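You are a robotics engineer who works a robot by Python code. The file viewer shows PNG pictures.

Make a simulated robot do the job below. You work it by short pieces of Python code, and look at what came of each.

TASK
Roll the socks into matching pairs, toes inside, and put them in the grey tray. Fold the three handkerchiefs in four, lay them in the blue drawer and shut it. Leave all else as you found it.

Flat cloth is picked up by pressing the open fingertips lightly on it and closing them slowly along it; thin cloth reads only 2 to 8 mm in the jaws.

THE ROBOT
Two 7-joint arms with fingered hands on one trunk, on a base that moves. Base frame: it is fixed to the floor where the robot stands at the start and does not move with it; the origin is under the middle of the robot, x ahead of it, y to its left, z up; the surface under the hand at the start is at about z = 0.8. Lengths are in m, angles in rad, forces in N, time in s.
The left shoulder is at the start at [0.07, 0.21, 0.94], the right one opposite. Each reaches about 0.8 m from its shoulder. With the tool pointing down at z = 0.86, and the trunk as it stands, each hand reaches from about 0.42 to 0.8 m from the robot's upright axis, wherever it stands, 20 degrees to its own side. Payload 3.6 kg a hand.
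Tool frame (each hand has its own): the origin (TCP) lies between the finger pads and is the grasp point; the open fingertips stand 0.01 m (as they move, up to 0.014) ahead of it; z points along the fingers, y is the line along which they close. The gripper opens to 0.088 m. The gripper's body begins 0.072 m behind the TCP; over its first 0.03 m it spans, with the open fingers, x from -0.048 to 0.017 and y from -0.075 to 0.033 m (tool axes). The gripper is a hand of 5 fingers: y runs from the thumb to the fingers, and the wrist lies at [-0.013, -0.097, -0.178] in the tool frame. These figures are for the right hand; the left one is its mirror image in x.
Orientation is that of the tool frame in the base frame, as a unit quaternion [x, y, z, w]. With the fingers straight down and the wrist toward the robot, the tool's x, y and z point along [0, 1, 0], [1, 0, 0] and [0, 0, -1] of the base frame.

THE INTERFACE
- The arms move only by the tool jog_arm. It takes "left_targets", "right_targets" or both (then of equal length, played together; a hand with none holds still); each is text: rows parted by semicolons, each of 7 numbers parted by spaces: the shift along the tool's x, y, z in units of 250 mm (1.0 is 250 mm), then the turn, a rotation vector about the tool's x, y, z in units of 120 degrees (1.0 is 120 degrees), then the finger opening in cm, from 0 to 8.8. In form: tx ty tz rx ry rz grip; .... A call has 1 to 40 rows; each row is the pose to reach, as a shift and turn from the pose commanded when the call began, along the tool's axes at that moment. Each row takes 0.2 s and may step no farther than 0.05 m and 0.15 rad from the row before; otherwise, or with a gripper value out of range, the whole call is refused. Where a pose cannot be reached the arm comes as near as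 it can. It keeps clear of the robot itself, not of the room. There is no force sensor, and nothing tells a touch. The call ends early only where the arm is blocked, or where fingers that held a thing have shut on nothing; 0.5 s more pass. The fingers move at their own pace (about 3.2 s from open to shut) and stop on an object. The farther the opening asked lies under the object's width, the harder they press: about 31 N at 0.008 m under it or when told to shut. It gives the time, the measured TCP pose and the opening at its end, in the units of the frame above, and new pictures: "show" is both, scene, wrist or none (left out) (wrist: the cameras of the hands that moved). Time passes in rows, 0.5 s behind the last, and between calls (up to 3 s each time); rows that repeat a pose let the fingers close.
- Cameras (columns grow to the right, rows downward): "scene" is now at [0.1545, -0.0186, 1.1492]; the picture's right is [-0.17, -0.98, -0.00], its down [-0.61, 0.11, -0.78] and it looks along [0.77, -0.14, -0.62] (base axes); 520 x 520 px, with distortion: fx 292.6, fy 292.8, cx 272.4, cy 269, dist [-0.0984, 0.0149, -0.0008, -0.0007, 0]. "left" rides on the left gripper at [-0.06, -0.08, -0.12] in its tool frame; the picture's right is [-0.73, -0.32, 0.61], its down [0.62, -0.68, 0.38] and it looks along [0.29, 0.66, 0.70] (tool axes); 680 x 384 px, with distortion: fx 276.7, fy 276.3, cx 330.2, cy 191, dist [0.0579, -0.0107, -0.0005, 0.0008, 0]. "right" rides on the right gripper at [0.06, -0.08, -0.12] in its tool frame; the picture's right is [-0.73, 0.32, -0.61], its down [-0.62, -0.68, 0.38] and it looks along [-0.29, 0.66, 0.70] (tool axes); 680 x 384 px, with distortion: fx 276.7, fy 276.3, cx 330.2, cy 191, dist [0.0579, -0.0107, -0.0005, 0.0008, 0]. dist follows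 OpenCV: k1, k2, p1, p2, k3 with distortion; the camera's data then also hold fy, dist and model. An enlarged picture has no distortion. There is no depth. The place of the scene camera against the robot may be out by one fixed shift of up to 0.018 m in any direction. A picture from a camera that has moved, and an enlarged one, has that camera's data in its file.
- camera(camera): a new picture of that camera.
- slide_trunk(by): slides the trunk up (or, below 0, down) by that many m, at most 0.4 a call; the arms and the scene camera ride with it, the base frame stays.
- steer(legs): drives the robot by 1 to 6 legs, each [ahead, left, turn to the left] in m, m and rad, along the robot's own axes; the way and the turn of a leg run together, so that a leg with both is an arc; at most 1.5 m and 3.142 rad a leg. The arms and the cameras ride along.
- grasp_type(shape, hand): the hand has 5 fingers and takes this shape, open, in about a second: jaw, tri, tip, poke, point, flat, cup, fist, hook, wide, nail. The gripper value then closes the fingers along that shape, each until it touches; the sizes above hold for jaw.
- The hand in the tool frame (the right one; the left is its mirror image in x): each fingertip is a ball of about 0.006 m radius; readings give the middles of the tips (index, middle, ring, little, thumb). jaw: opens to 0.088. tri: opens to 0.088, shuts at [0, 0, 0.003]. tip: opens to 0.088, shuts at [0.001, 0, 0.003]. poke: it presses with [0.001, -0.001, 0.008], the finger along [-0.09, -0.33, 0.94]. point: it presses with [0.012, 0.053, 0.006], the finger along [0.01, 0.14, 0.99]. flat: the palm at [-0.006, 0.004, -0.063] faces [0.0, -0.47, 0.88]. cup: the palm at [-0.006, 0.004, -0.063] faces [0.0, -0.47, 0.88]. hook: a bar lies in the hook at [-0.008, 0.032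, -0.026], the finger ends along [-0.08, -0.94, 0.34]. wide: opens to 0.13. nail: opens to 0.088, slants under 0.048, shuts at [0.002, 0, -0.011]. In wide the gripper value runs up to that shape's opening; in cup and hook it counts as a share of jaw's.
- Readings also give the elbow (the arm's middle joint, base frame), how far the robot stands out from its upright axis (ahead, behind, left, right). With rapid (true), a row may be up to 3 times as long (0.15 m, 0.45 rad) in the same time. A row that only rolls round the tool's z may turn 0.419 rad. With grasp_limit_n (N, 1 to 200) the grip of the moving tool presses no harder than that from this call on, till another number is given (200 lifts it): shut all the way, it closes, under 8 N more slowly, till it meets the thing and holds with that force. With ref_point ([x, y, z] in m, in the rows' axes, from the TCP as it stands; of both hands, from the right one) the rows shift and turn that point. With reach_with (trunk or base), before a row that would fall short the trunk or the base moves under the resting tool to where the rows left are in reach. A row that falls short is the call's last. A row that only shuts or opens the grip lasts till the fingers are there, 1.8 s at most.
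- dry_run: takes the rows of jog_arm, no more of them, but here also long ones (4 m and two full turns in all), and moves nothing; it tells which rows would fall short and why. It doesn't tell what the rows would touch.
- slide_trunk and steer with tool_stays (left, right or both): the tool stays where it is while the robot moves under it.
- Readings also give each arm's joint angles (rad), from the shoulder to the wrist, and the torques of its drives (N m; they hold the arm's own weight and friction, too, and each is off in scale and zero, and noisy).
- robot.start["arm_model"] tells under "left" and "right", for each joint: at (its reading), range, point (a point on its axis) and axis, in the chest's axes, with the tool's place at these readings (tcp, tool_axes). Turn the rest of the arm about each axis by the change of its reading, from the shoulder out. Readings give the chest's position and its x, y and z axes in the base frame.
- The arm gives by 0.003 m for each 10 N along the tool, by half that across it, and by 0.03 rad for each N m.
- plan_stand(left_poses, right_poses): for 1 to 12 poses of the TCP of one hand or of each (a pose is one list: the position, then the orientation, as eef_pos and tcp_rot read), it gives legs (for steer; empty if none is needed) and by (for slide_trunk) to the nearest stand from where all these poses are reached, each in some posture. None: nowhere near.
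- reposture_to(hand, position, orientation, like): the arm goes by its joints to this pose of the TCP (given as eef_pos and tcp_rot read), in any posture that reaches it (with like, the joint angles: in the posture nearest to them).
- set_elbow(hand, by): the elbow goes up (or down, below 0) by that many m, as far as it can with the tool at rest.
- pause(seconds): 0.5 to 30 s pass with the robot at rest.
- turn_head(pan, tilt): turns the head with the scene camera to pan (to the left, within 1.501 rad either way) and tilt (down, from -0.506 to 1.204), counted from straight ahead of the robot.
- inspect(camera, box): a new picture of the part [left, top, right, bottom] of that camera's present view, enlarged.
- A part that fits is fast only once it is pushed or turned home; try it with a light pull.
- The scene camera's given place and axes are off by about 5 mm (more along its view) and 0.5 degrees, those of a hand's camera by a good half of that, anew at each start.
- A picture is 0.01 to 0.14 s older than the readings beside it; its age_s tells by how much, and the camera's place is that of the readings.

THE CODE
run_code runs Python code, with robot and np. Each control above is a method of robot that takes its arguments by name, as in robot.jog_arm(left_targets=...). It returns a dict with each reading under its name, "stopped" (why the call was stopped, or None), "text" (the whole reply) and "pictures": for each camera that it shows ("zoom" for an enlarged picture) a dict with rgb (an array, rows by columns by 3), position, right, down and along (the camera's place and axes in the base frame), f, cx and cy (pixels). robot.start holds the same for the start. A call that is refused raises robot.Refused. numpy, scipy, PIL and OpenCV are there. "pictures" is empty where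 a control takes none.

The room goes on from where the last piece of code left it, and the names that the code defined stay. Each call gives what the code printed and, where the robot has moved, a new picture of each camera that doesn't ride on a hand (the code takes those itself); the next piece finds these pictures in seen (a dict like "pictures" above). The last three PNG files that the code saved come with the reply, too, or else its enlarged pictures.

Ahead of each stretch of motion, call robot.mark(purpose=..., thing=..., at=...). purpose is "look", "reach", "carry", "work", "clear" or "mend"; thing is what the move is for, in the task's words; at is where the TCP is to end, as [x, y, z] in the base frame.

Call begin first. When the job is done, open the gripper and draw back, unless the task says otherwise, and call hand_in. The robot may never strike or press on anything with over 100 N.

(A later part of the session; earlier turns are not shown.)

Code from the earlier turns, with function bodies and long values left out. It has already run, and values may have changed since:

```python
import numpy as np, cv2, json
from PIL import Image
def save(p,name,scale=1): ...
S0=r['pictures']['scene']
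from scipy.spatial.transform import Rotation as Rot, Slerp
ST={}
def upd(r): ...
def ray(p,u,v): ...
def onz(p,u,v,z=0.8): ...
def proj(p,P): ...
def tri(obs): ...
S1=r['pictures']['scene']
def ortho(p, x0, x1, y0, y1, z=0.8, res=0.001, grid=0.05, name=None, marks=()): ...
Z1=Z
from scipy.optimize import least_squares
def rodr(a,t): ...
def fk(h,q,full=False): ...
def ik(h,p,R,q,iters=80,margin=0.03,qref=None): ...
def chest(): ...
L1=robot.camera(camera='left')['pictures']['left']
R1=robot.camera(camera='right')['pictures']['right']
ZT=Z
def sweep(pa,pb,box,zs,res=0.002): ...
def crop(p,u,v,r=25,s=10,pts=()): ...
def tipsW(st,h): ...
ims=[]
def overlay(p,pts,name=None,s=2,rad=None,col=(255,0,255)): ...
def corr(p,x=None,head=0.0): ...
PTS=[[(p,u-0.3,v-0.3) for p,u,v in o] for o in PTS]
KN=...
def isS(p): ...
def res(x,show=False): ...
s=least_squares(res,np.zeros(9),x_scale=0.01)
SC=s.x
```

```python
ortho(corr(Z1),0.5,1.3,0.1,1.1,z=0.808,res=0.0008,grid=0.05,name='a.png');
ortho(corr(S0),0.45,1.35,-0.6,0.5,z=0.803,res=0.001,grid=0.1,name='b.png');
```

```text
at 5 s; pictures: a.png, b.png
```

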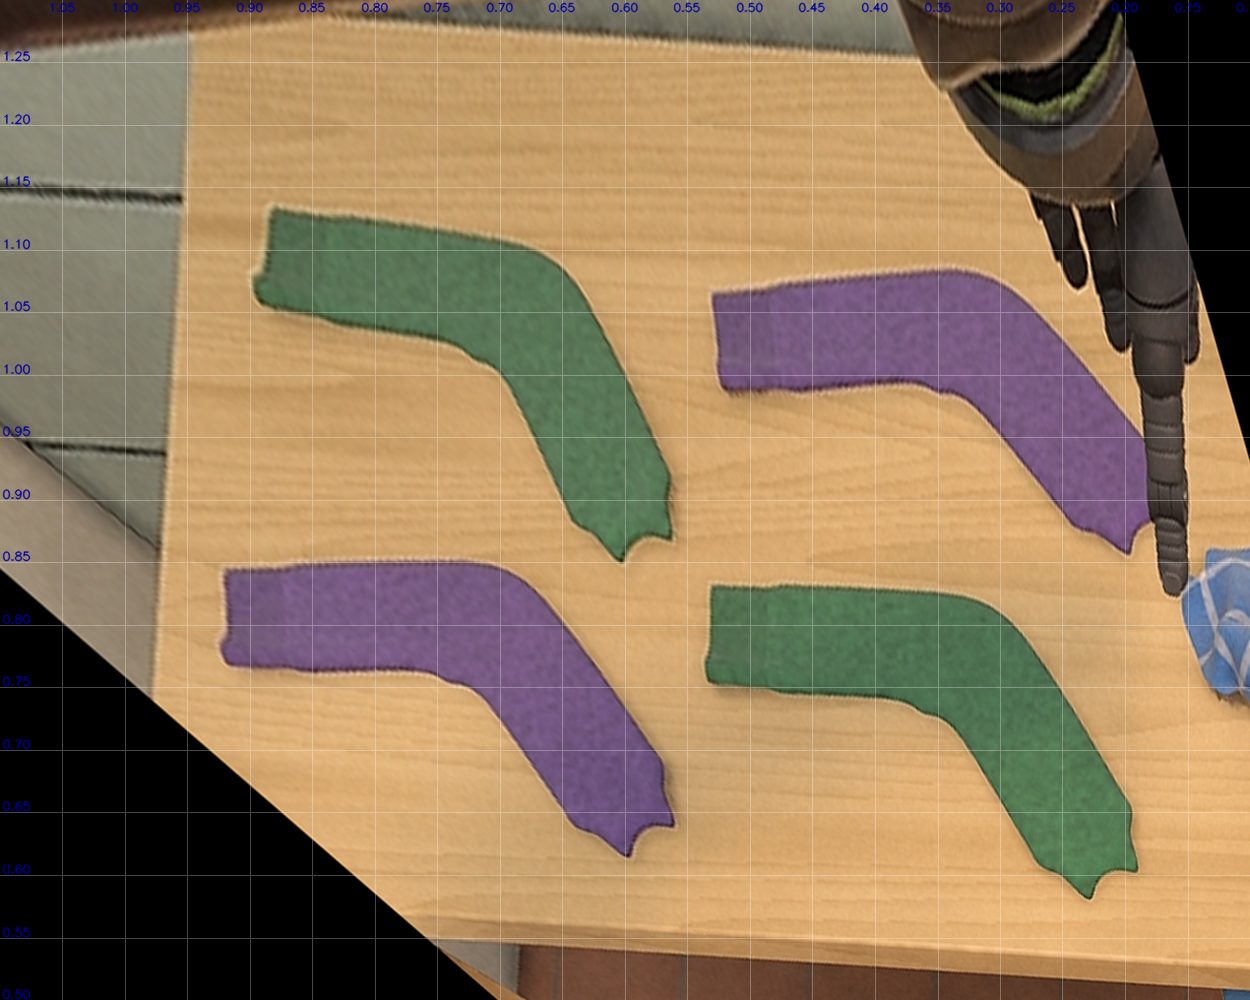

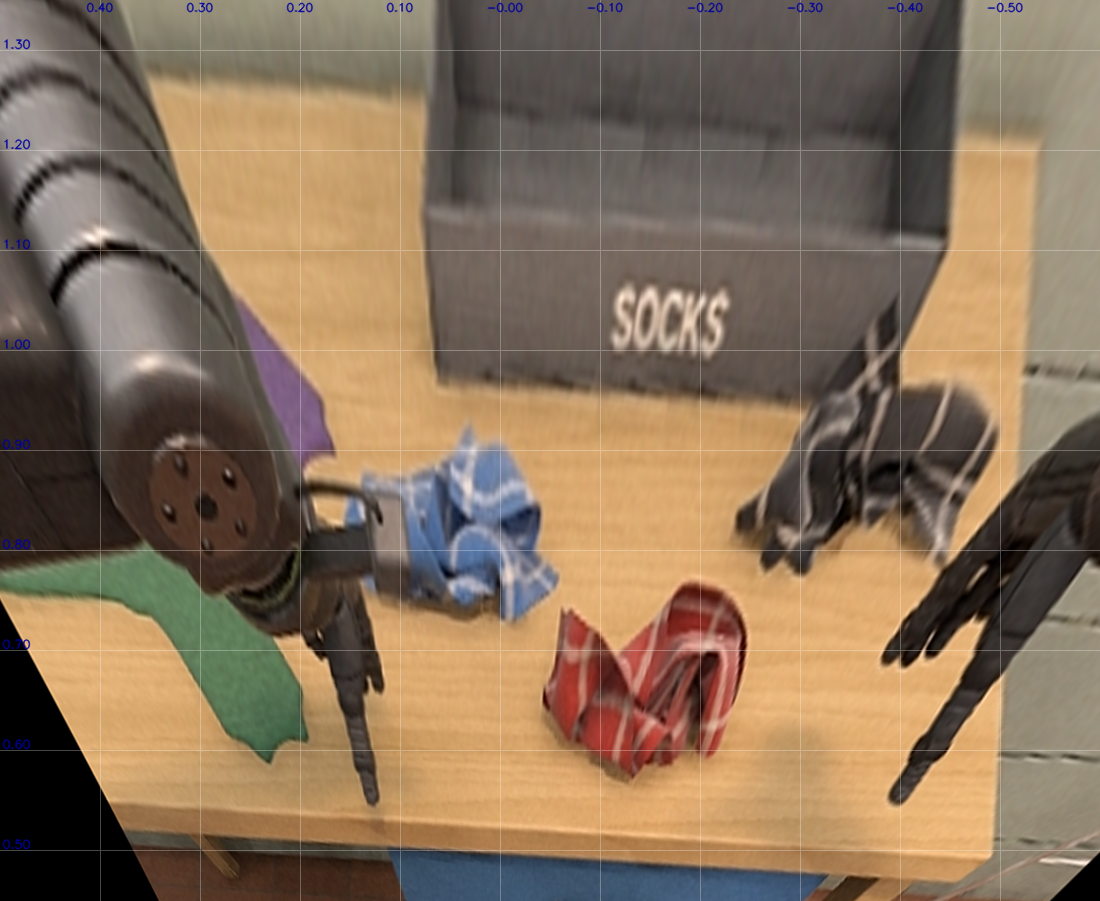

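```python
c1=corr(S1)
for n,(u,v) in dict(wall1=(245,520),wall2=(355,455),leg=(378,638),legR=(882,1003)).items(): print(n,onz(c1,u/2,v/2,0.0))
for uv in((258,292),(382,347),(484,399),(527,443),(93,204),(240,94),(605,835),(695,965),(879,975),(950,835)): print(onz(corr(ZT),uv[0]/2,uv[1]/2,0.806))
def ori(yaw,tilt=0,lean=0):
    # yaw: heading of tool y (deg); tilt>0: fingers (tool z) swing toward +y heading; lean: about tool y
    a=np.radians(yaw); y=np.array([np.cos(a),np.sin(a),0]); z=np.array([0,0,-1.]); x=np.cross(y,z)
    R=np.stack([x,y,z],1)
    return R@Rot.from_euler('x',-tilt,degrees=True).as_matrix()@Rot.from_euler('y',lean,degrees=True).as_matrix()
print(ori(0,30))
def tochest(p,R,stand):
    x,y,th,cz=stand; C=Rot.from_euler('z',th).as_matrix()
    return C.T@(np.array(p)-[x,y,cz]),C.T@R
def test(h,p,R,stand,q=None):
    pc,Rc=tochest(p,R,stand); return ik(h,pc,Rc,ST[h+'_joint angles'] if q is None else q)
for sx in(0.25,0.3,0.35):
  for cz in(1.0,1.1,1.16):
    stand=(sx,0.66,-0.058,cz)
    a=test('left',[1.085,0.85,0.81],ori(-98),stand); b=test('right',[0.89,0.60,0.81],ori(24),stand)
    print(stand,a[0].round(2),round(a[1],3),round(a[2],3),b[0].round(2),round(b[1],3),round(b[2],3))
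```

```text
wall1 [0.6977 1.6606 0.    ]
wall2 [1.1543 1.6083 0.    ]
leg [0.6222 0.9447 0.    ]
legR [ 0.543  -0.4536  0.    ]
[0.747 0.465 0.806]
[0.7453 0.4197 0.806 ]
[0.7412 0.3821 0.806 ]
[0.7308 0.3616 0.806 ]
[0.7558 0.5331 0.806 ]
[0.8333 0.5302 0.806 ]
[0.6082 0.2672 0.806 ]
[0.5827 0.2282 0.806 ]
[0.6048 0.1903 0.806 ]
[0.657 0.196 0.806]
[[ 0.     0.866  0.5  ]
 [ 1.     0.     0.   ]
 [ 0.     0.5   -0.866]]
(0.25, 0.66, -0.058, 1.0) [ 1.52  0.32 -1.49  0.33  2.21 -1.31 -1.62] 0.133 0.292 [ 1.84  0.3  -2.08  1.3  -1.56  0.68 -2.52] 0.0 0.0
(0.25, 0.66, -0.058, 1.1) [ 1.39  0.34 -1.48  0.38  2.21 -1.3  -1.69] 0.165 0.187 [ 1.68  0.24 -2.18  1.22 -1.71  0.51 -2.41] 0.0 0.0
(0.25, 0.66, -0.058, 1.16) [ 1.3   0.35 -1.48  0.41  2.2  -1.25 -1.74] 0.179 0.167 [ 1.57  0.17 -2.25  1.1  -1.75  0.41 -2.37] 0.0 0.0
(0.3, 0.66, -0.058, 1.0) [ 1.54  0.2  -1.53  0.06  2.24 -1.38 -1.76] 0.078 0.303 [ 1.93  0.38 -2.12  1.58 -1.74  0.68 -2.26] 0.0 0.0
(0.3, 0.66, -0.058, 1.1) [ 1.39  0.19 -1.51  0.06  2.23 -1.38 -1.84] 0.11 0.192 [ 1.75  0.33 -2.21  1.51 -2.01  0.55 -2.06] 0.0 0.0
(0.3, 0.66, -0.058, 1.16) [ 1.31  0.19 -1.49  0.06  2.23 -1.38 -1.88] 0.135 0.136 [ 1.62  0.28 -2.25  1.41 -2.15  0.49 -1.96] 0.0 0.0
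(0.35, 0.66, -0.058, 1.0) [ 1.55  0.25 -1.62  0.14  2.3  -1.38 -1.74] 0.031 0.282 [ 1.99  0.45 -2.14  1.81 -1.9   0.72 -2.04] 0.0 0.0
(0.35, 0.66, -0.058, 1.1) [ 1.39  0.32 -1.57  0.31  2.25 -1.31 -1.75] 0.063 0.174 [ 1.77  0.4  -2.21  1.75 -2.22  0.65 -1.83] 0.0 0.0
(0.35, 0.66, -0.058, 1.16) [ 1.3   0.32 -1.54  0.31  2.24 -1.31 -1.8 ] 0.088 0.115 [ 1.62  0.37 -2.22  1.65 -2.39  0.62 -1.75] 0.0 0.0
at 5 s; pictures: none, as the robot has not moved
```

```python
for sx,sy in((0.28,0.66),(0.32,0.66),(0.32,0.6),(0.35,0.66)):
  for cz in(1.0,1.1,1.16):
    stand=(sx,sy,-0.058,cz)
    a=test('left',[1.085,0.855,0.81],ori(-8),stand); b=test('right',[0.89,0.60,0.81],ori(24),stand)
    print(stand,a[0].round(2),round(a[1],3),round(a[2],3),b[0].round(2),round(b[1],3),round(b[2],3))
def Q(R): return list(Rot.from_matrix(R).as_quat())
print(robot.plan_stand(left_poses=[[1.085,0.855,0.81]+Q(ori(-8))],right_poses=[[0.89,0.60,0.81]+Q(ori(24))])['text'])
CMD={}
def meas(h): return np.array(ST[h+'_eef_pos']),Rot.from_quat(ST[h+'_tcp_rot']).as_matrix()
def sync(hs=('left','right')):
    for h in hs:
        p,R=meas(h); g=CMD[h][2] if h in CMD else 8.8
        CMD[h]=[p,R,g]
sync()
def seg(a,b,n):
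    sl=Slerp([0,1],Rot.from_matrix([a[1],b[1]]))
    return [[a[0]+(b[0]-a[0])*t,sl(t).as_matrix(),a[2]+(b[2]-a[2])*t] for t in np.arange(1,n+1)/n]
def nsteps(a,b,v,w):
    return max(1,int(np.ceil(max(np.linalg.norm(b[0]-a[0])/v,np.linalg.norm(Rot.from_matrix(a[1].T@b[1]).as_rotvec())/w)-1e-6)))
def W(p=None,R=None,g=None,n=None,v=0.04,w=0.13): return dict(p=p,R=R,g=g,n=n,v=v,w=w)
def fill(cur,k):
    return [cur[0] if k['p'] is None else np.array(k['p'],float),cur[1] if k['R'] is None else k['R'],cur[2] if k['g'] is None else k['g']]
def build(L=None,R=None):
    keys={h:k for h,k in(('left',L),('right',R)) if k is not None}
    cur={h:list(CMD[h]) for h in keys}; out={h:[] for h in keys}
    m=max(len(k) for k in keys.values())
    for i in range(m):
        kk={h:(keys[h][i] if i<len(keys[h]) else W()) for h in keys}
        nx={h:fill(cur[h],kk[h]) for h in keys}
        n=max(max(kk[h]['n'] or 1,nsteps(cur[h],nx[h],kk[h]['v'],kk[h]['w'])) for h in keys)
        for h in keys: out[h]+=seg(cur[h],nx[h],n); cur[h]=nx[h]
    return out
def rowtext(h,rows):
    p0,R0,_=CMD[h]; t=[]
    for p,R,g in rows:
        d=R0.T@(p-p0)/0.25; rv=Rot.from_matrix(R0.T@R).as_rotvec()/np.radians(120)
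        t.append(' '.join('%.5f'%x for x in np.r_[d,rv])+' %.2f'%g)
    return '; '.join(t)
PIC={}
def status(hs=('left','right')):
    for h in hs:
        p,R=meas(h); e=p-CMD[h][0]; a=np.degrees(np.linalg.norm(Rot.from_matrix(R.T@CMD[h][1]).as_rotvec()))
        print(h,'p',p,'err mm',(e*1000).round(1),'%.1fdeg'%a,'w',ST[h+'_gripper_width'],'q',np.round(ST[h+'_joint angles'],2),'elb',ST[h+'_elbow'])
def play(out,show='none',quiet=False,**kw):
    n=len(next(iter(out.values()))); r=None
    for i in range(0,n,40):
        a={h+'_targets':rowtext(h,out[h][i:i+40]) for h in out}
        if show!='none' and i+40>=n: a['show']=show
        r=upd(robot.jog_arm(**a,**kw))
        for h in out: CMD[h]=list(out[h][min(i+40,n)-1])
        PIC.update(r['pictures'])
        extra=[l for l in r['text'].split('\n') if not l.startswith(('t:','left_','right_','trunk travel','robot x','stands out','chest','head pan'))]
        if r['stopped'] or extra: print('STOPPED:',r['stopped'],extra)
        if r['stopped']: status(list(out)); sync(list(out)); raise RuntimeError('stopped')
    if not quiet: status(list(out))
    return r
def go(L=None,R=None,**kw): return play(build(L,R),**kw)
def dry(out):
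    n=len(next(iter(out.values()))); idx=np.unique(np.linspace(0,n-1,min(n,40)).round().astype(int))
    r=robot.dry_run(**{h+'_targets':rowtext(h,[out[h][i] for i in idx]) for h in out}); print(r['text']); return r
def cam(c):
    p=robot.camera(camera=c)['pictures'][c]
    return corr(p,head=ST['robot x, y, heading'][2]) if c=='scene' else p
def zoom(c,box):
    p=robot.inspect(camera=c,box=[int(b) for b in box])['pictures']['zoom']
    return corr(p,head=ST['robot x, y, heading'][2]) if c=='scene' else p
def zoomat(c,P,rad):
    p=cam(c); u,v=proj(p,P)[0]; r=rad*p['f']/np.linalg.norm(np.array(P)-p['position']); H,Wd=p['rgb'].shape[:2]
    return zoom(c,[max(0,u-r),max(0,v-r),min(Wd,u+r),min(H,v+r)])
def drive(x,y,th,**kw):
    x0,y0,t0=ST['robot x, y, heading']; dt=th-t0
    d=Rot.from_euler('z',-(t0+dt/2)).apply([x-x0,y-y0,0])
    if abs(dt)>1e-3: d*= (dt/2)/np.sin(dt/2)
    r=upd(robot.steer(legs=[[float(d[0]),float(d[1]),float(dt)]],**kw)); sync(); print('stand',ST['robot x, y, heading'],r['stopped']); return r
def trunk(by,**kw):
    r=upd(robot.slide_trunk(by=by,**kw)); sync(); print('chest',ST['chest position'],r['stopped']); return r
def look(P):
    x0,y0,t0=ST['robot x, y, heading']; c=np.array(ST['chest position'])
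    d=np.array(P)-(c+Rot.from_euler('z',t0).apply([0.1,0,0.2]))
    pan=np.arctan2(d[1],d[0])-t0; tilt=np.arctan2(-d[2],np.hypot(d[0],d[1]))
    return upd(robot.turn_head(pan=float(np.clip(pan,-1.5,1.5)),tilt=float(np.clip(tilt,-0.5,1.2))))
```

```text
(0.28, 0.66, -0.058, 1.0) [ 1.56  0.26 -1.77  0.36  1.76 -0.85  0.02] 0.037 0.019 [ 1.9   0.35 -2.11  1.47 -1.67  0.67 -2.36] 0.0 0.0
(0.28, 0.66, -0.058, 1.1) [ 1.38  0.26 -1.76  0.36  1.75 -0.68  0.02] 0.054 0.031 [ 1.73  0.29 -2.21  1.4  -1.89  0.53 -2.18] 0.0 0.0
(0.28, 0.66, -0.058, 1.16) [ 1.27  0.26 -1.76  0.37  1.74 -0.58  0.03] 0.075 0.047 [ 1.61  0.24 -2.26  1.29 -2.01  0.44 -2.09] 0.0 0.0
(0.32, 0.66, -0.058, 1.0) [ 1.61  0.34 -1.81  0.55  1.69 -0.85  0.15] 0.0 0.0 [ 1.96  0.41 -2.13  1.68 -1.81  0.69 -2.16] 0.0 0.0
(0.32, 0.66, -0.058, 1.1) [ 1.4   0.17 -1.74  0.19  1.79 -0.72 -0.09] 0.001 0.001 [ 1.76  0.36 -2.21  1.61 -2.1   0.59 -1.96] 0.0 0.001
(0.32, 0.66, -0.058, 1.16) [ 1.27  0.14 -1.7   0.11  1.83 -0.63 -0.18] 0.022 0.016 [ 1.62  0.32 -2.23  1.51 -2.26  0.54 -1.86] 0.0 0.0
(0.32, 0.6, -0.058, 1.0) [ 1.59  0.4  -1.78  0.45  1.79 -0.86 -0.05] 0.0 0.0 [ 1.93  0.25 -2.1   1.59 -1.8   0.73 -2.08] 0.0 0.0
(0.32, 0.6, -0.058, 1.1) [ 1.38  0.23 -1.67  0.1   1.89 -0.75 -0.31] 0.007 0.003 [ 1.74  0.2  -2.18  1.52 -2.07  0.64 -1.9 ] 0.0 0.0
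(0.32, 0.6, -0.058, 1.16) [ 1.26  0.21 -1.58  0.06  1.87 -0.65 -0.37] 0.029 0.018 [ 1.61  0.16 -2.22  1.42 -2.21  0.58 -1.82] 0.0 0.0
(0.35, 0.66, -0.058, 1.0) [ 1.69  0.51 -1.9   0.92  1.58 -0.81  0.41] 0.0 0.0 [ 1.99  0.45 -2.14  1.81 -1.9   0.72 -2.04] 0.0 0.0
(0.35, 0.66, -0.058, 1.1) [ 1.51  0.45 -1.95  0.81  1.56 -0.63  0.4 ] 0.0 0.0 [ 1.77  0.4  -2.21  1.75 -2.22  0.65 -1.83] 0.0 0.0
(0.35, 0.66, -0.058, 1.16) [ 1.37  0.37 -1.93  0.62  1.63 -0.54  0.29] 0.0 0.0 [ 1.62  0.37 -2.22  1.65 -2.39  0.62 -1.75] 0.0 0.0
legs: [[0.525, 0.45, 0.0]]
by: 0.0
at 5 s; pictures: scene
```

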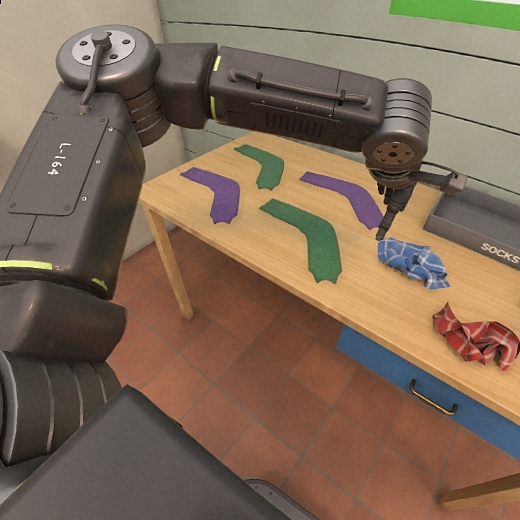

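```python
robot.mark(purpose='reach',thing='far green sock',at=[1.085,0.855,0.81])
drive(0.345,0.635,-0.058)
trunk(-0.06)
r=look([0.9,0.68,0.8]); status()
S2=cam('scene'); L2=cam('left'); R2=cam('right')
save(S2,'a.png',2); save(L2,'b.png',1.5); save(R2,'c.png',1.5)
```

```text
stand [0.3479, 0.6477, -0.045] None
chest [0.3502, 0.6499, 1.0992] None
left p [0.9089 0.7362 1.0026] err mm [ 0.   0.  -0.3] 0.2deg w 0.0877 q [ 2.05  0.65 -1.92  1.86  1.3  -1.19  1.29] elb [0.67, 1.01, 1.212]
right p [0.8219 0.3391 1.0623] err mm [-0.1  0.  -0.4] 0.0deg w 0.0877 q [ 2.49  1.18 -2.16  2.05 -1.63  1.22 -2.3 ] elb [0.49, 0.158, 1.2]
at 12 s; pictures: scene, a.png, b.png, c.png
```

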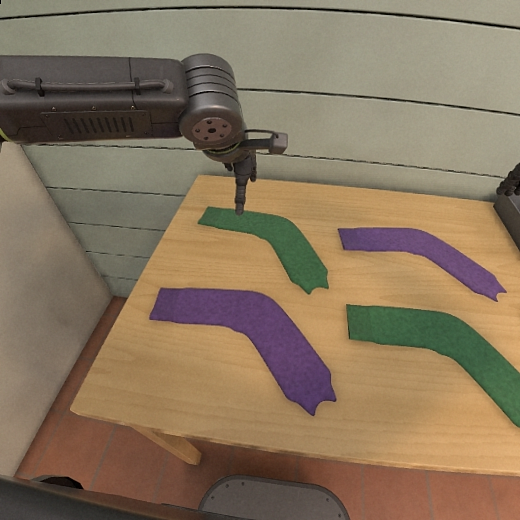

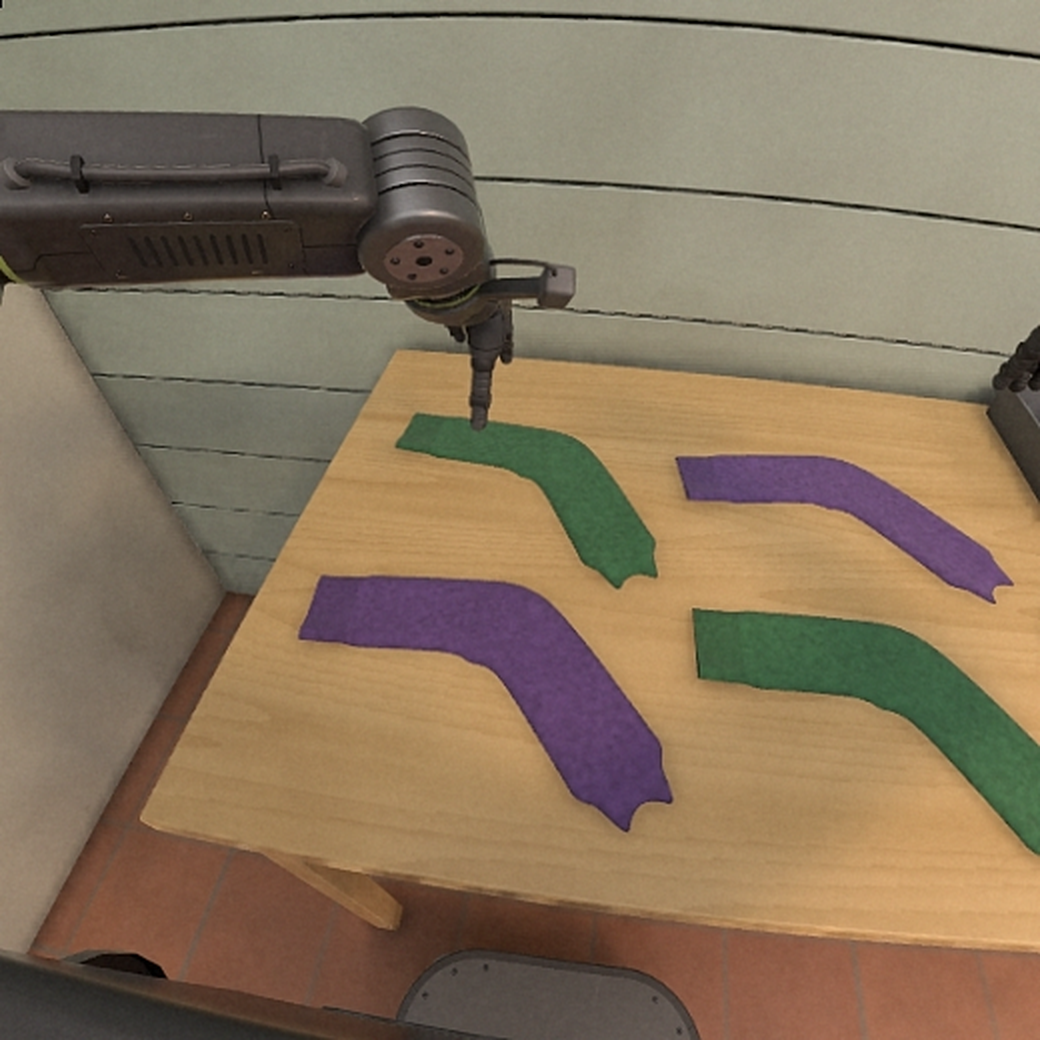

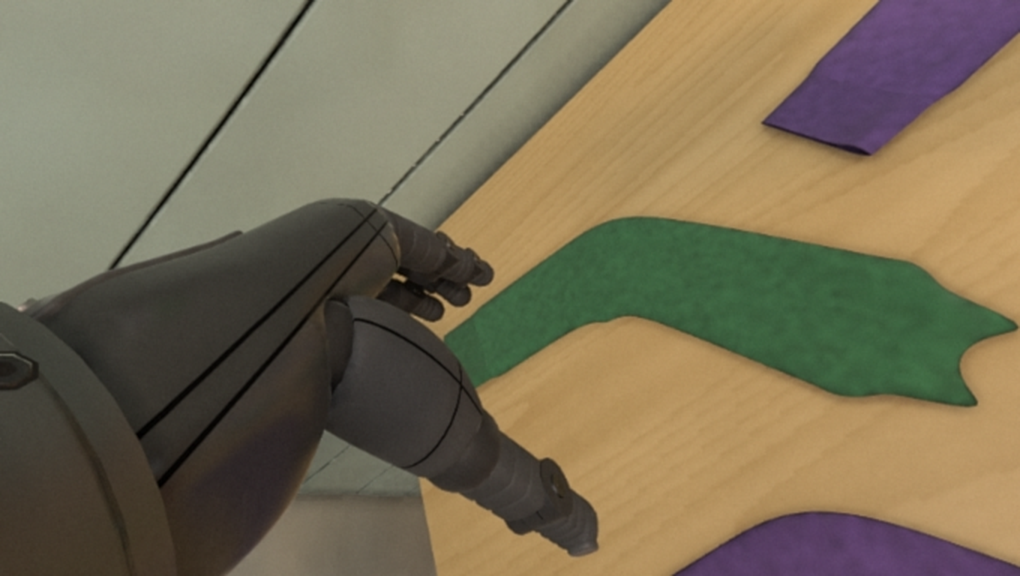

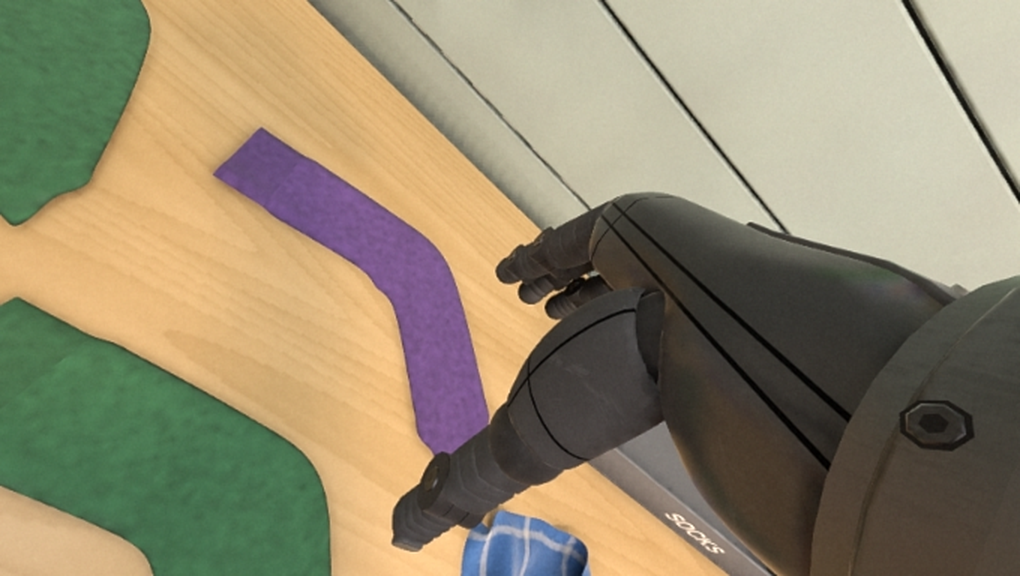

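```python
def T(*o):
    X,e=tri([(p,u/s-0.5+0.5/s,v/s-0.5+0.5/s) for p,u,v,s in o]); print(X,np.round(np.array(e)*1000,1)); return X
T((L2,762,123,1.5),(R2,262,127,1.5)); T((L2,871,155,1.5),(R2,214,174,1.5))
T((L2,762,123,1.5),(R2,262,127,1.5),(S2,677,458,2)); T((L2,871,155,1.5),(R2,214,174,1.5),(S2,688,500,2))
T((L2,1018,327,1.5),(R2,15,225,1.5)); T((L2,1018,327,1.5),(R2,15,225,1.5),(S2,657,576,2)); T((L2,976,405,1.5),(S2,618,588,2)); T((R2,18,297,1.5),(S2,693,608,2))
a=zoom('left',[490,50,610,130]); save(a,'a.png',1.5)
ZS=zoom('scene',[130,170,380,420])
A=ortho(ZS,0.58,1.18,0.45,0.98,z=0.807,res=0.0006,grid=0.05,name='b.png')
B=ortho(L2,0.58,1.18,0.45,0.98,z=0.807,res=0.0006,grid=0.05,name='c.png')
```

```text
[1.063  0.5327 0.8075] [0.1 0.1]
[0.9838 0.5238 0.8108] [0.3 0.3]
[1.0628 0.5326 0.8078] [0.3 0.1 0.3]
[0.9841 0.5246 0.8106] [1.  0.8 1.6]
[0.8668 0.5678 0.8085] [0.3 0.3]
[0.867  0.5681 0.8103] [0.9 1.1 1.5]
[0.8478 0.6093 0.8135] [0.3 0.3]
[0.8309 0.5336 0.8086] [1. 1.]
at 12 s; pictures: a.png, b.png, c.png
```

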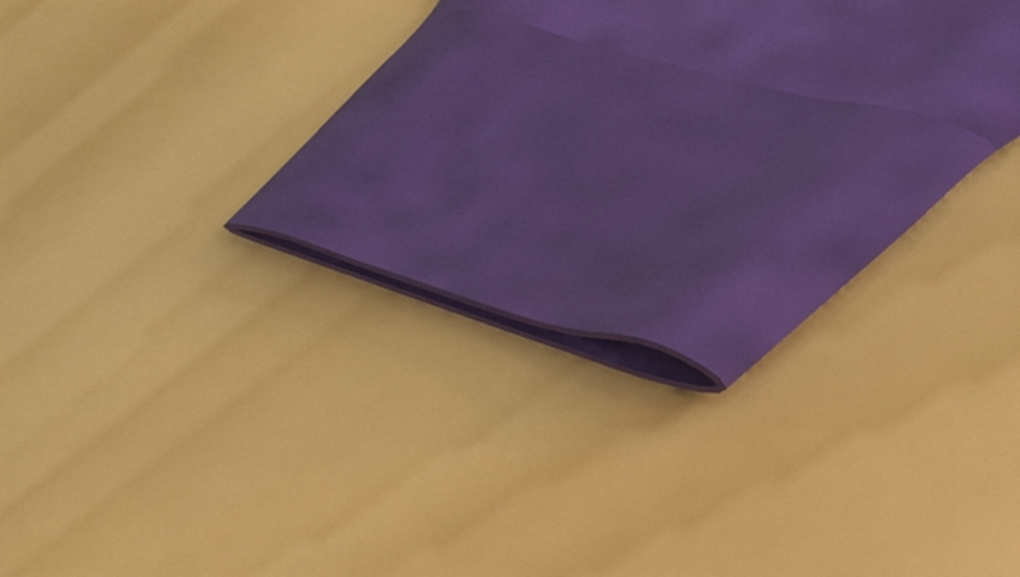

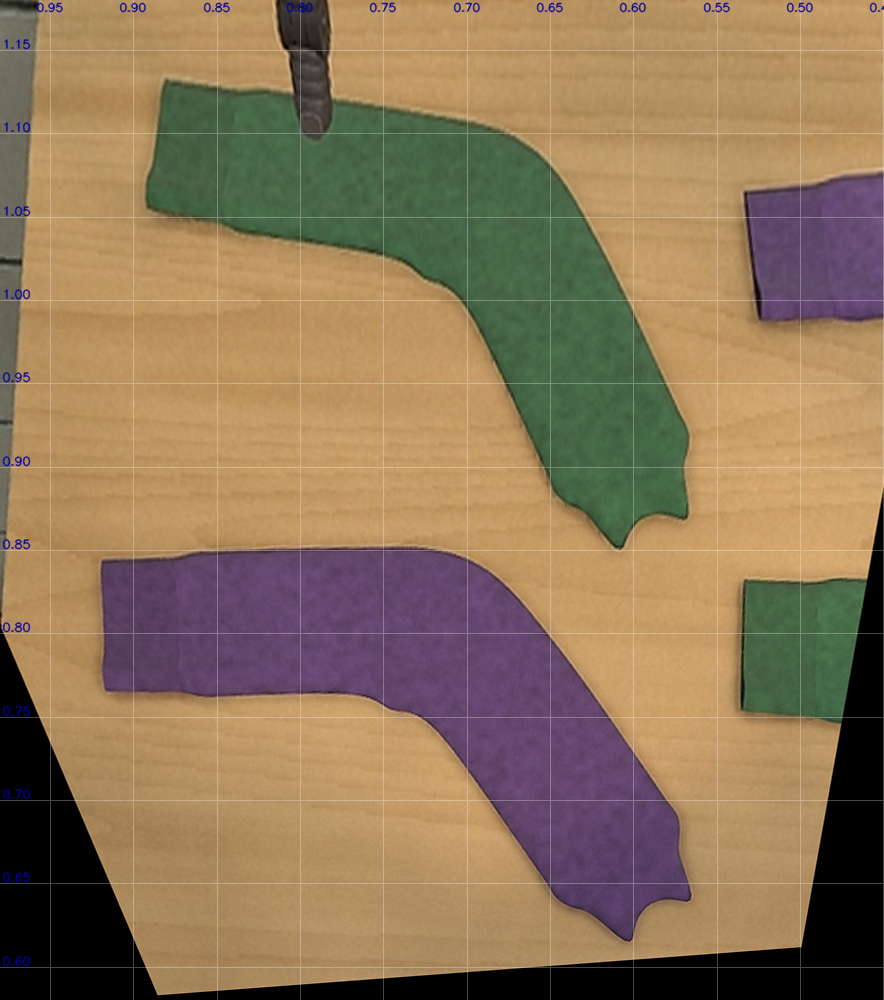

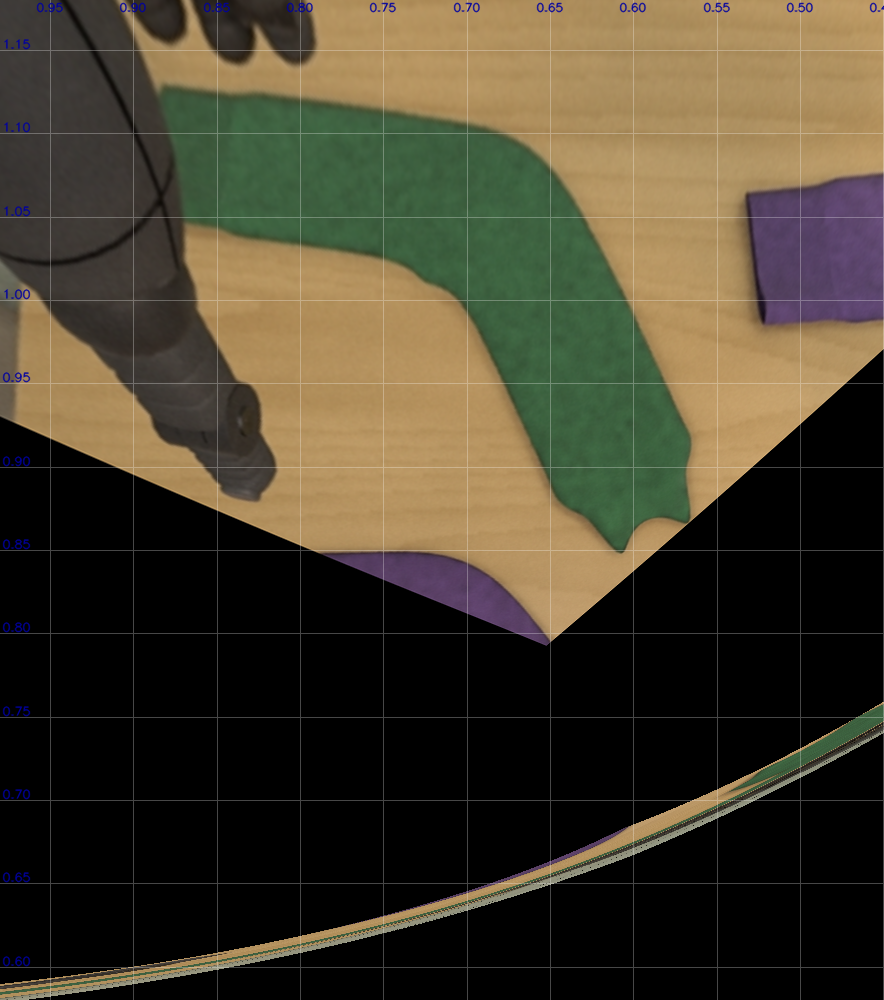

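```python
robot.mark(purpose='reach',thing='far green sock',at=[1.088,0.858,0.815])
pl=np.array([1.088,0.858,0.835]); pr=np.array([0.905,0.607,0.835])
o=build(L=[W([1.04,0.83,0.90],ori(-8),4.5),W(pl,v=0.03)],R=[W([0.89,0.56,0.90],ori(24),4.5),W(pr,v=0.03)])
dry(o)
play(o,show='wrist')
for h in('left','right'): print(np.array(ST[h+'_fingertips']),ST[h+'_joint torques'])
save(PIC['left'],'a.png',1.5); save(PIC['right'],'b.png',1.5)
```

```text
every row is in reach
left fingertips at the last pose, as now bent (base frame): [[1.135, 0.847, 0.834], [1.138, 0.861, 0.833], [1.14, 0.875, 0.836], [1.14, 0.888, 0.852], [1.038, 0.866, 0.835]]
right fingertips at the last pose, as now bent (base frame): [[0.947, 0.632, 0.834], [0.953, 0.62, 0.833], [0.959, 0.607, 0.836], [0.962, 0.594, 0.852], [0.858, 0.587, 0.835]]
STOPPED: None ["left joints allow a turn about the tool's z of: [0.349, -1.047]", "right joints allow a turn about the tool's z of: [1.745, -0.349]"]
left p [1.0877 0.8585 0.8364] err mm [-0.3  0.5  1.4] 0.3deg w 0.0451 q [ 1.54  0.49 -1.87  0.85  1.52 -0.7   0.38] elb [0.716, 0.964, 1.083]
right p [0.9042 0.6077 0.8358] err mm [-0.8  0.7  0.8] 0.3deg w 0.0444 q [ 1.79  0.39 -2.13  1.71 -2.1   0.7  -1.94] elb [0.691, 0.328, 1.148]
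[[-0.0052  0.0294  0.0033]
 [ 0.0085  0.0279  0.0029]
 [ 0.0238  0.0291  0.0002]
 [ 0.0363  0.0302 -0.0112]
 [-0.0004 -0.0296  0.0034]] [13.0, 0.47, 3.94, -0.87, -0.14, 0.34, 0.12]
[[ 0.0046  0.0277  0.0027]
 [-0.0083  0.0289  0.0029]
 [-0.0228  0.0294  0.0009]
 [-0.036   0.0295 -0.0103]
 [-0.0004 -0.0286  0.0012]] [15.24, 0.36, 6.36, -0.99, -0.24, -0.13, -0.06]
at 15 s; pictures: scene, a.png, b.png
```

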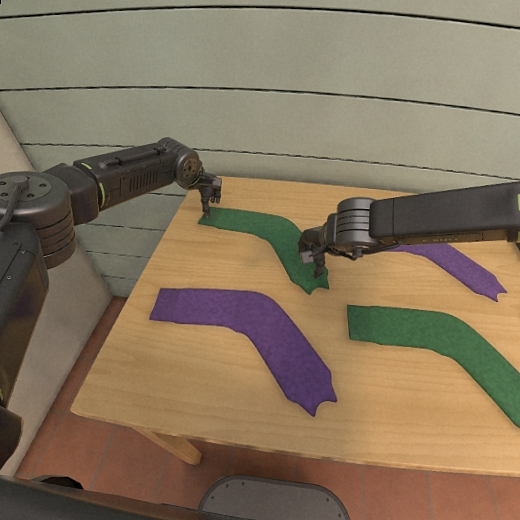

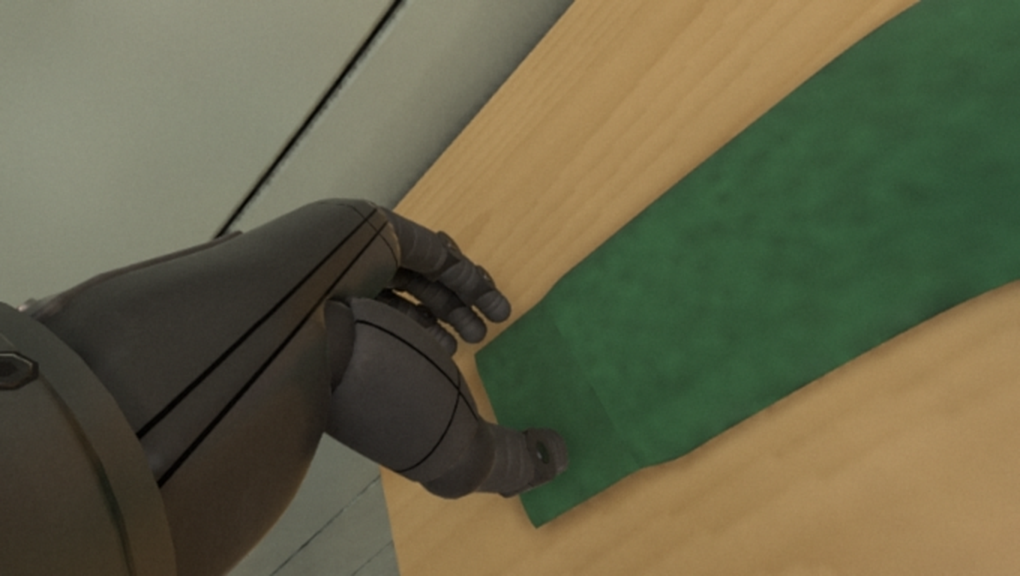

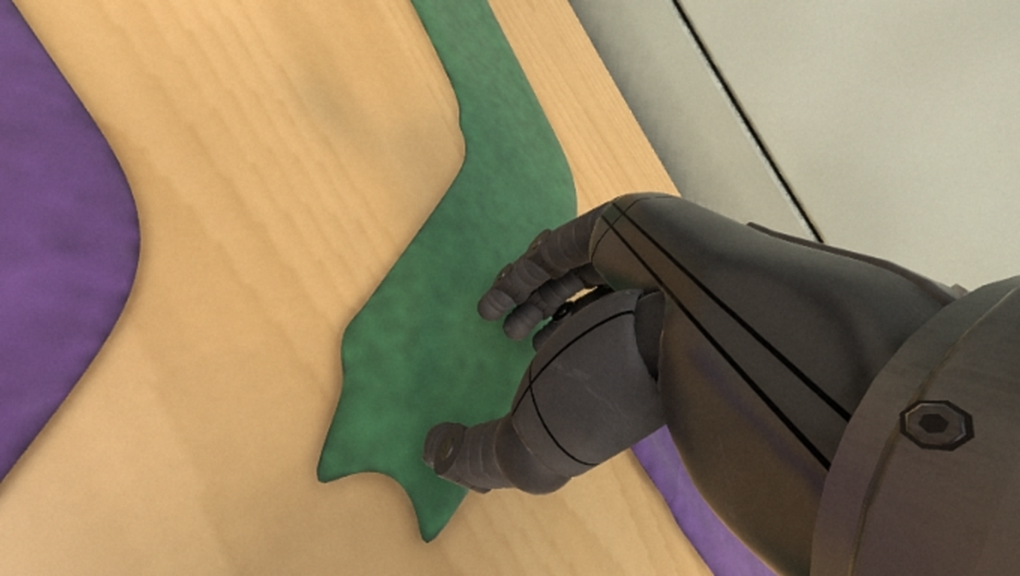

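```python
def play(out,show='none',quiet=False,**kw):
    n=len(next(iter(out.values()))); r=None
    for i in range(0,n,40):
        a={h+'_targets':rowtext(h,out[h][i:i+40]) for h in out}
        if show!='none' and i+40>=n: a['show']=show
        r=upd(robot.jog_arm(**a,**kw))
        for h in out: CMD[h]=list(out[h][min(i+40,n)-1])
        PIC.update(r['pictures'])
        extra=[l for l in r['text'].split('\n') if l.strip() and not l.startswith(('t:','left_','right_','trunk travel','robot x','stands out','chest','head pan')) and 'joints allow a turn' not in l]
        if r['stopped'] or extra: print('NOTE:',r['stopped'],extra)
        if r['stopped']: status(list(out)); sync(list(out)); raise RuntimeError('stopped')
    if not quiet: status(list(out))
    return r
def force(h,tq0):
    q=ST[h+'_joint angles']; p,R,P,A=fk(h,q,True); J=np.cross(A,p-P)
    d=np.array(ST[h+'_joint torques'])-tq0
    return -np.linalg.lstsq(J,d,rcond=None)[0]
TQ={h:np.array(ST[h+'_joint torques']) for h in('left','right')}
for z in(0.816,):
    go(L=[W([pl[0],pl[1],z],v=0.008)],R=[W([pr[0],pr[1],z],v=0.008)])
    for h in('left','right'): print(np.array(ST[h+'_fingertips'])[:,2],ST[h+'_joint torques'],force(h,TQ[h]))
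save(zoom('left',[260,150,460,380]),'a.png',1.5); save(zoom('right',[200,150,400,380]),'b.png',1.5)
```

```text
left p [1.0878 0.8587 0.8175] err mm [-0.2  0.7  1.5] 0.2deg w 0.0451 q [ 1.5   0.48 -1.86  0.82  1.52 -0.67  0.37] elb [0.7171, 0.96, 1.072]
right p [0.9038 0.6077 0.8167] err mm [-1.2  0.7  0.7] 0.3deg w 0.0444 q [ 1.74  0.39 -2.13  1.7  -2.16  0.7  -1.91] elb [0.694, 0.33, 1.135]
[ 0.0033  0.0029  0.0002 -0.0112  0.0034] [12.44, -0.25, 4.0, -0.85, -0.21, 0.46, 0.11] [-2.4861  0.8307  1.8637]
[ 0.0027  0.0029  0.0009 -0.0103  0.0012] [14.47, -0.38, 6.21, -1.09, -0.37, -0.12, 0.01] [-1.7437 -2.0481  2.6515]
at 16 s; pictures: scene, a.png, b.png
```

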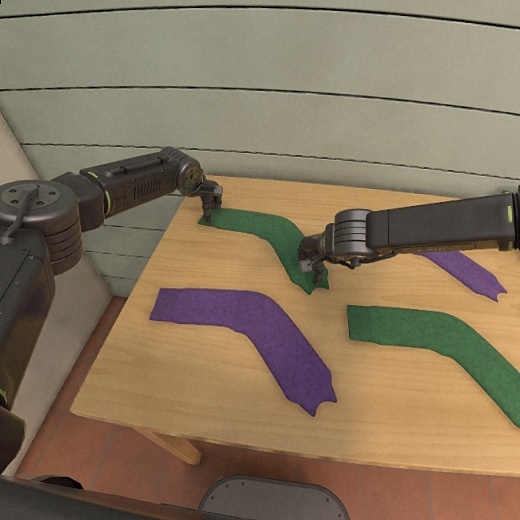

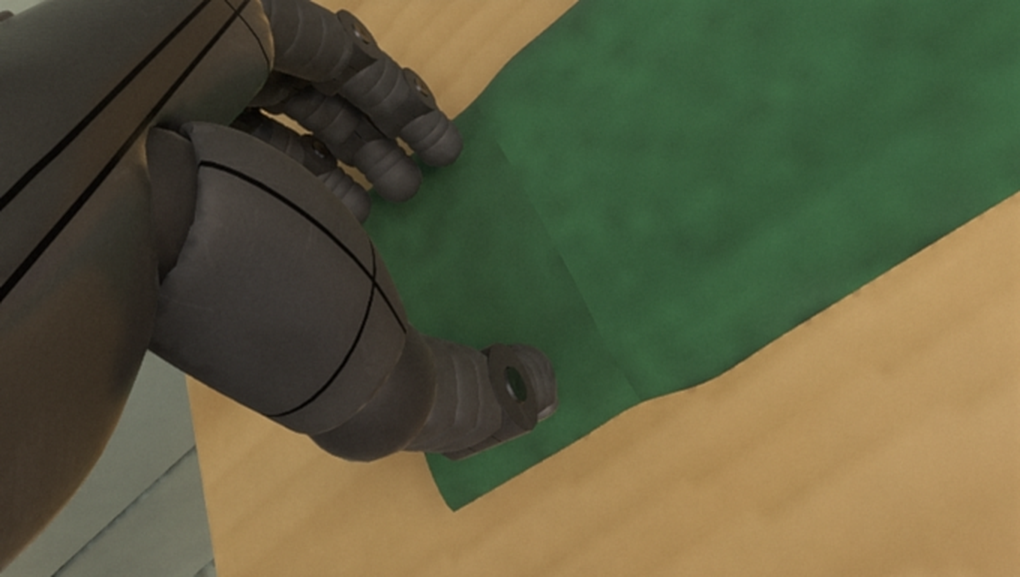

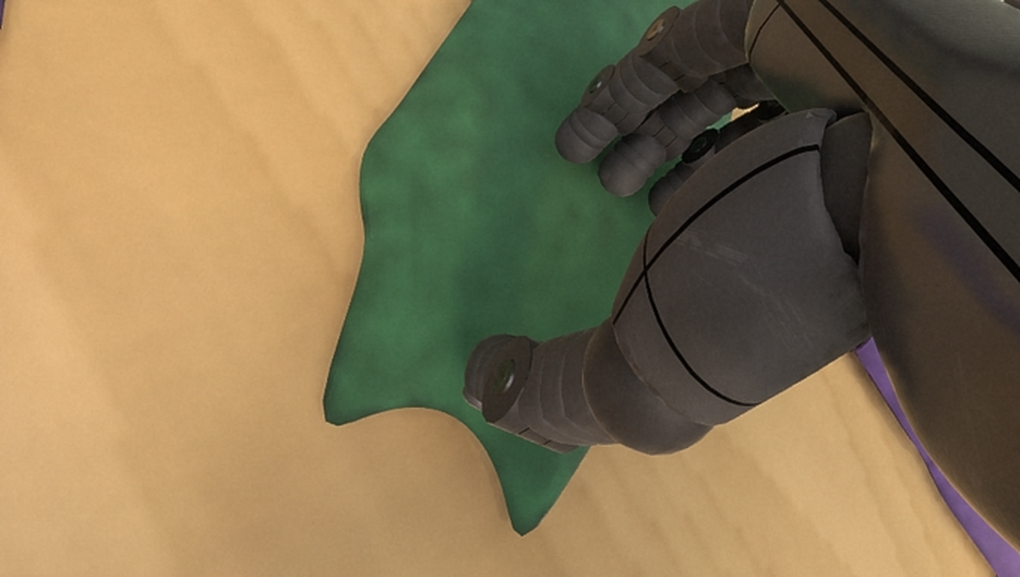

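```python
TQ={h:np.array(ST[h+'_joint torques']) for h in('left','right')}
for z in(0.813,0.8105):
    go(L=[W([pl[0],pl[1],z],v=0.008)],R=[W([pr[0],pr[1],z],v=0.008)])
    F={h:force(h,TQ[h]) for h in TQ}
    for h in('left','right'): print(np.array(ST[h+'_fingertips'])[:,2],ST[h+'_joint torques'],F[h])
    if max(F[h][2] for h in F)>3: break
save(zoom('left',[260,150,460,380]),'a.png',1.5); save(zoom('right',[200,150,400,380]),'b.png',1.5)
```

```text
left p [1.0876 0.8579 0.8143] err mm [-0.4 -0.1  1.3] 0.2deg w 0.0451 q [ 1.5   0.47 -1.86  0.81  1.52 -0.66  0.37] elb [0.717, 0.958, 1.07]
right p [0.9039 0.6073 0.8137] err mm [-1.1  0.3  0.7] 0.3deg w 0.0444 q [ 1.74  0.39 -2.13  1.69 -2.17  0.69 -1.91] elb [0.694, 0.331, 1.133]
[ 0.0033  0.0029  0.0002 -0.0112  0.0034] [12.34, 0.85, 3.97, -1.02, -0.06, 0.44, 0.0] [ 1.6499 -1.2043 -0.7257]
[ 0.0027  0.0029  0.0009 -0.0103  0.0012] [14.34, 0.45, 6.11, -1.12, -0.33, -0.16, -0.05] [ 0.6931  1.4729 -0.5801]
left p [1.0876 0.8585 0.8124] err mm [-0.4  0.5  1.9] 0.2deg w 0.0451 q [ 1.49  0.47 -1.86  0.81  1.52 -0.66  0.37] elb [0.717, 0.958, 1.069]
right p [0.9041 0.6075 0.8121] err mm [-0.9  0.5  1.6] 0.3deg w 0.0444 q [ 1.73  0.39 -2.13  1.69 -2.17  0.69 -1.91] elb [0.694, 0.331, 1.132]
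[ 0.0033  0.0029  0.0002 -0.0112  0.0034] [12.16, -0.02, 3.88, -1.22, -0.13, 0.4, 0.01] [-0.8107 -0.4387  0.7317]
[ 0.0027  0.0029  0.0009 -0.0103  0.0012] [14.26, -0.51, 6.04, -1.24, -0.34, -0.19, 0.0] [-0.7407 -0.494   0.9485]
at 18 s; pictures: scene, a.png, b.png
```

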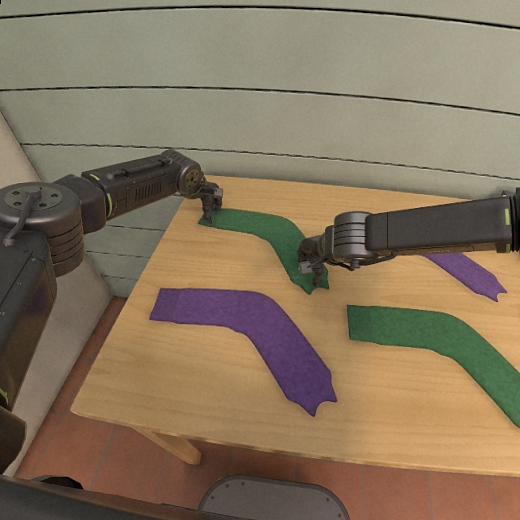

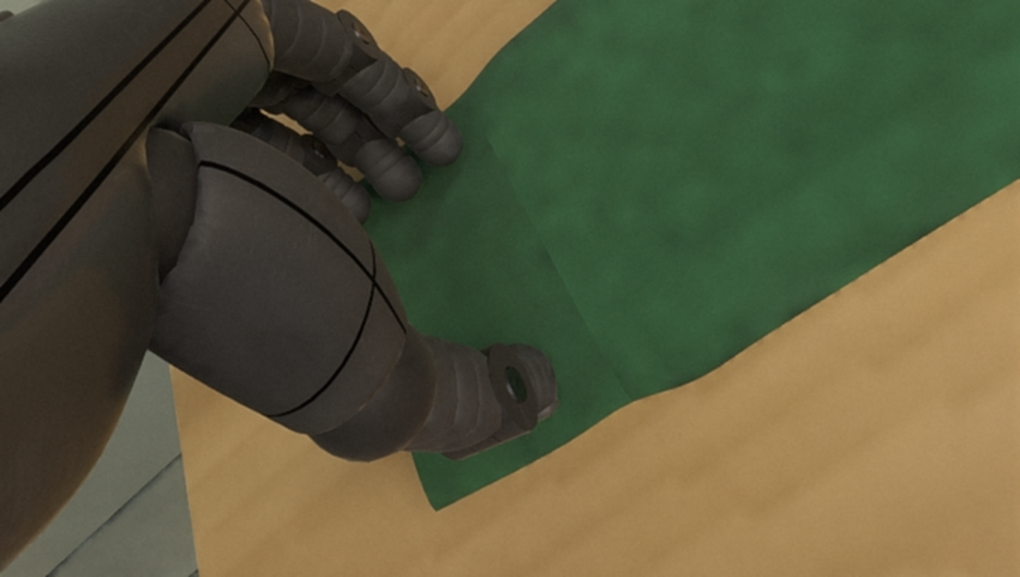

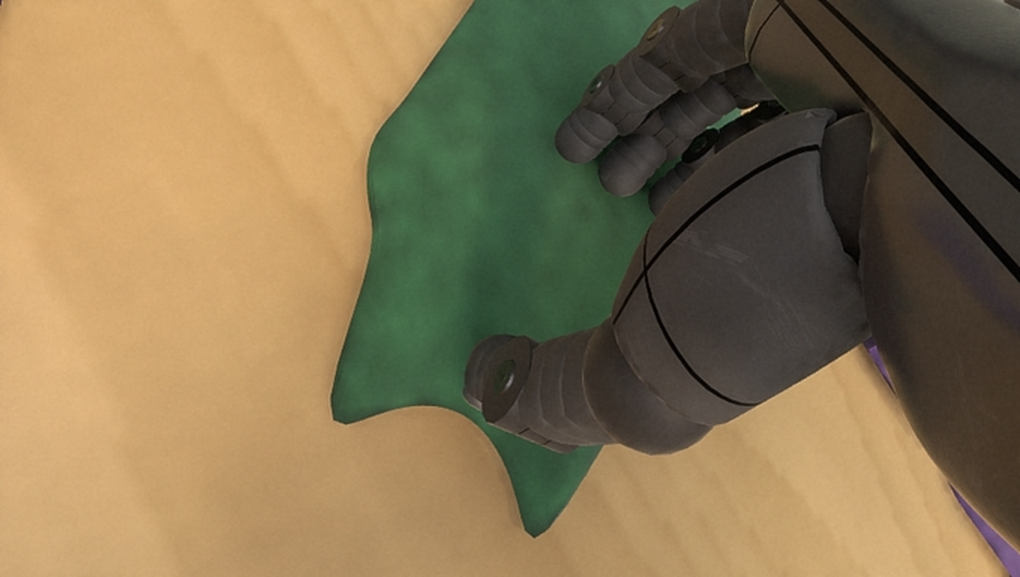

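```python
for z in(0.8075,):
    go(L=[W([pl[0],pl[1],z],v=0.008)],R=[W([pr[0],pr[1],z],v=0.008)])
    F={h:force(h,TQ[h]) for h in TQ}
    for h in('left','right'): print(np.array(ST[h+'_fingertips'])[:,2],ST[h+'_joint torques'],F[h])
save(zoom('left',[260,150,460,380]),'a.png',1.5); save(zoom('right',[200,150,400,380]),'b.png',1.5)
```

```text
left p [1.0874 0.8583 0.8116] err mm [-0.6  0.3  4.1] 0.3deg w 0.0451 q [ 1.48  0.47 -1.86  0.8   1.52 -0.66  0.36] elb [0.717, 0.957, 1.067]
right p [0.9041 0.6078 0.8107] err mm [-0.9  0.8  3.2] 0.2deg w 0.0444 q [ 1.72  0.39 -2.13  1.68 -2.19  0.69 -1.9 ] elb [0.695, 0.331, 1.13]
[ 0.0033  0.0029  0.0002 -0.0112  0.0034] [10.32, 0.83, 2.52, -0.1, -0.09, -0.07, 0.04] [ 4.9755 -1.0656  1.2244]
[ 0.0027  0.0027  0.0009 -0.0103  0.0012] [11.64, -0.17, 4.78, -0.02, 0.01, 0.06, -0.03] [2.3133 0.9444 3.7459]
at 18 s; pictures: scene, a.png, b.png
```

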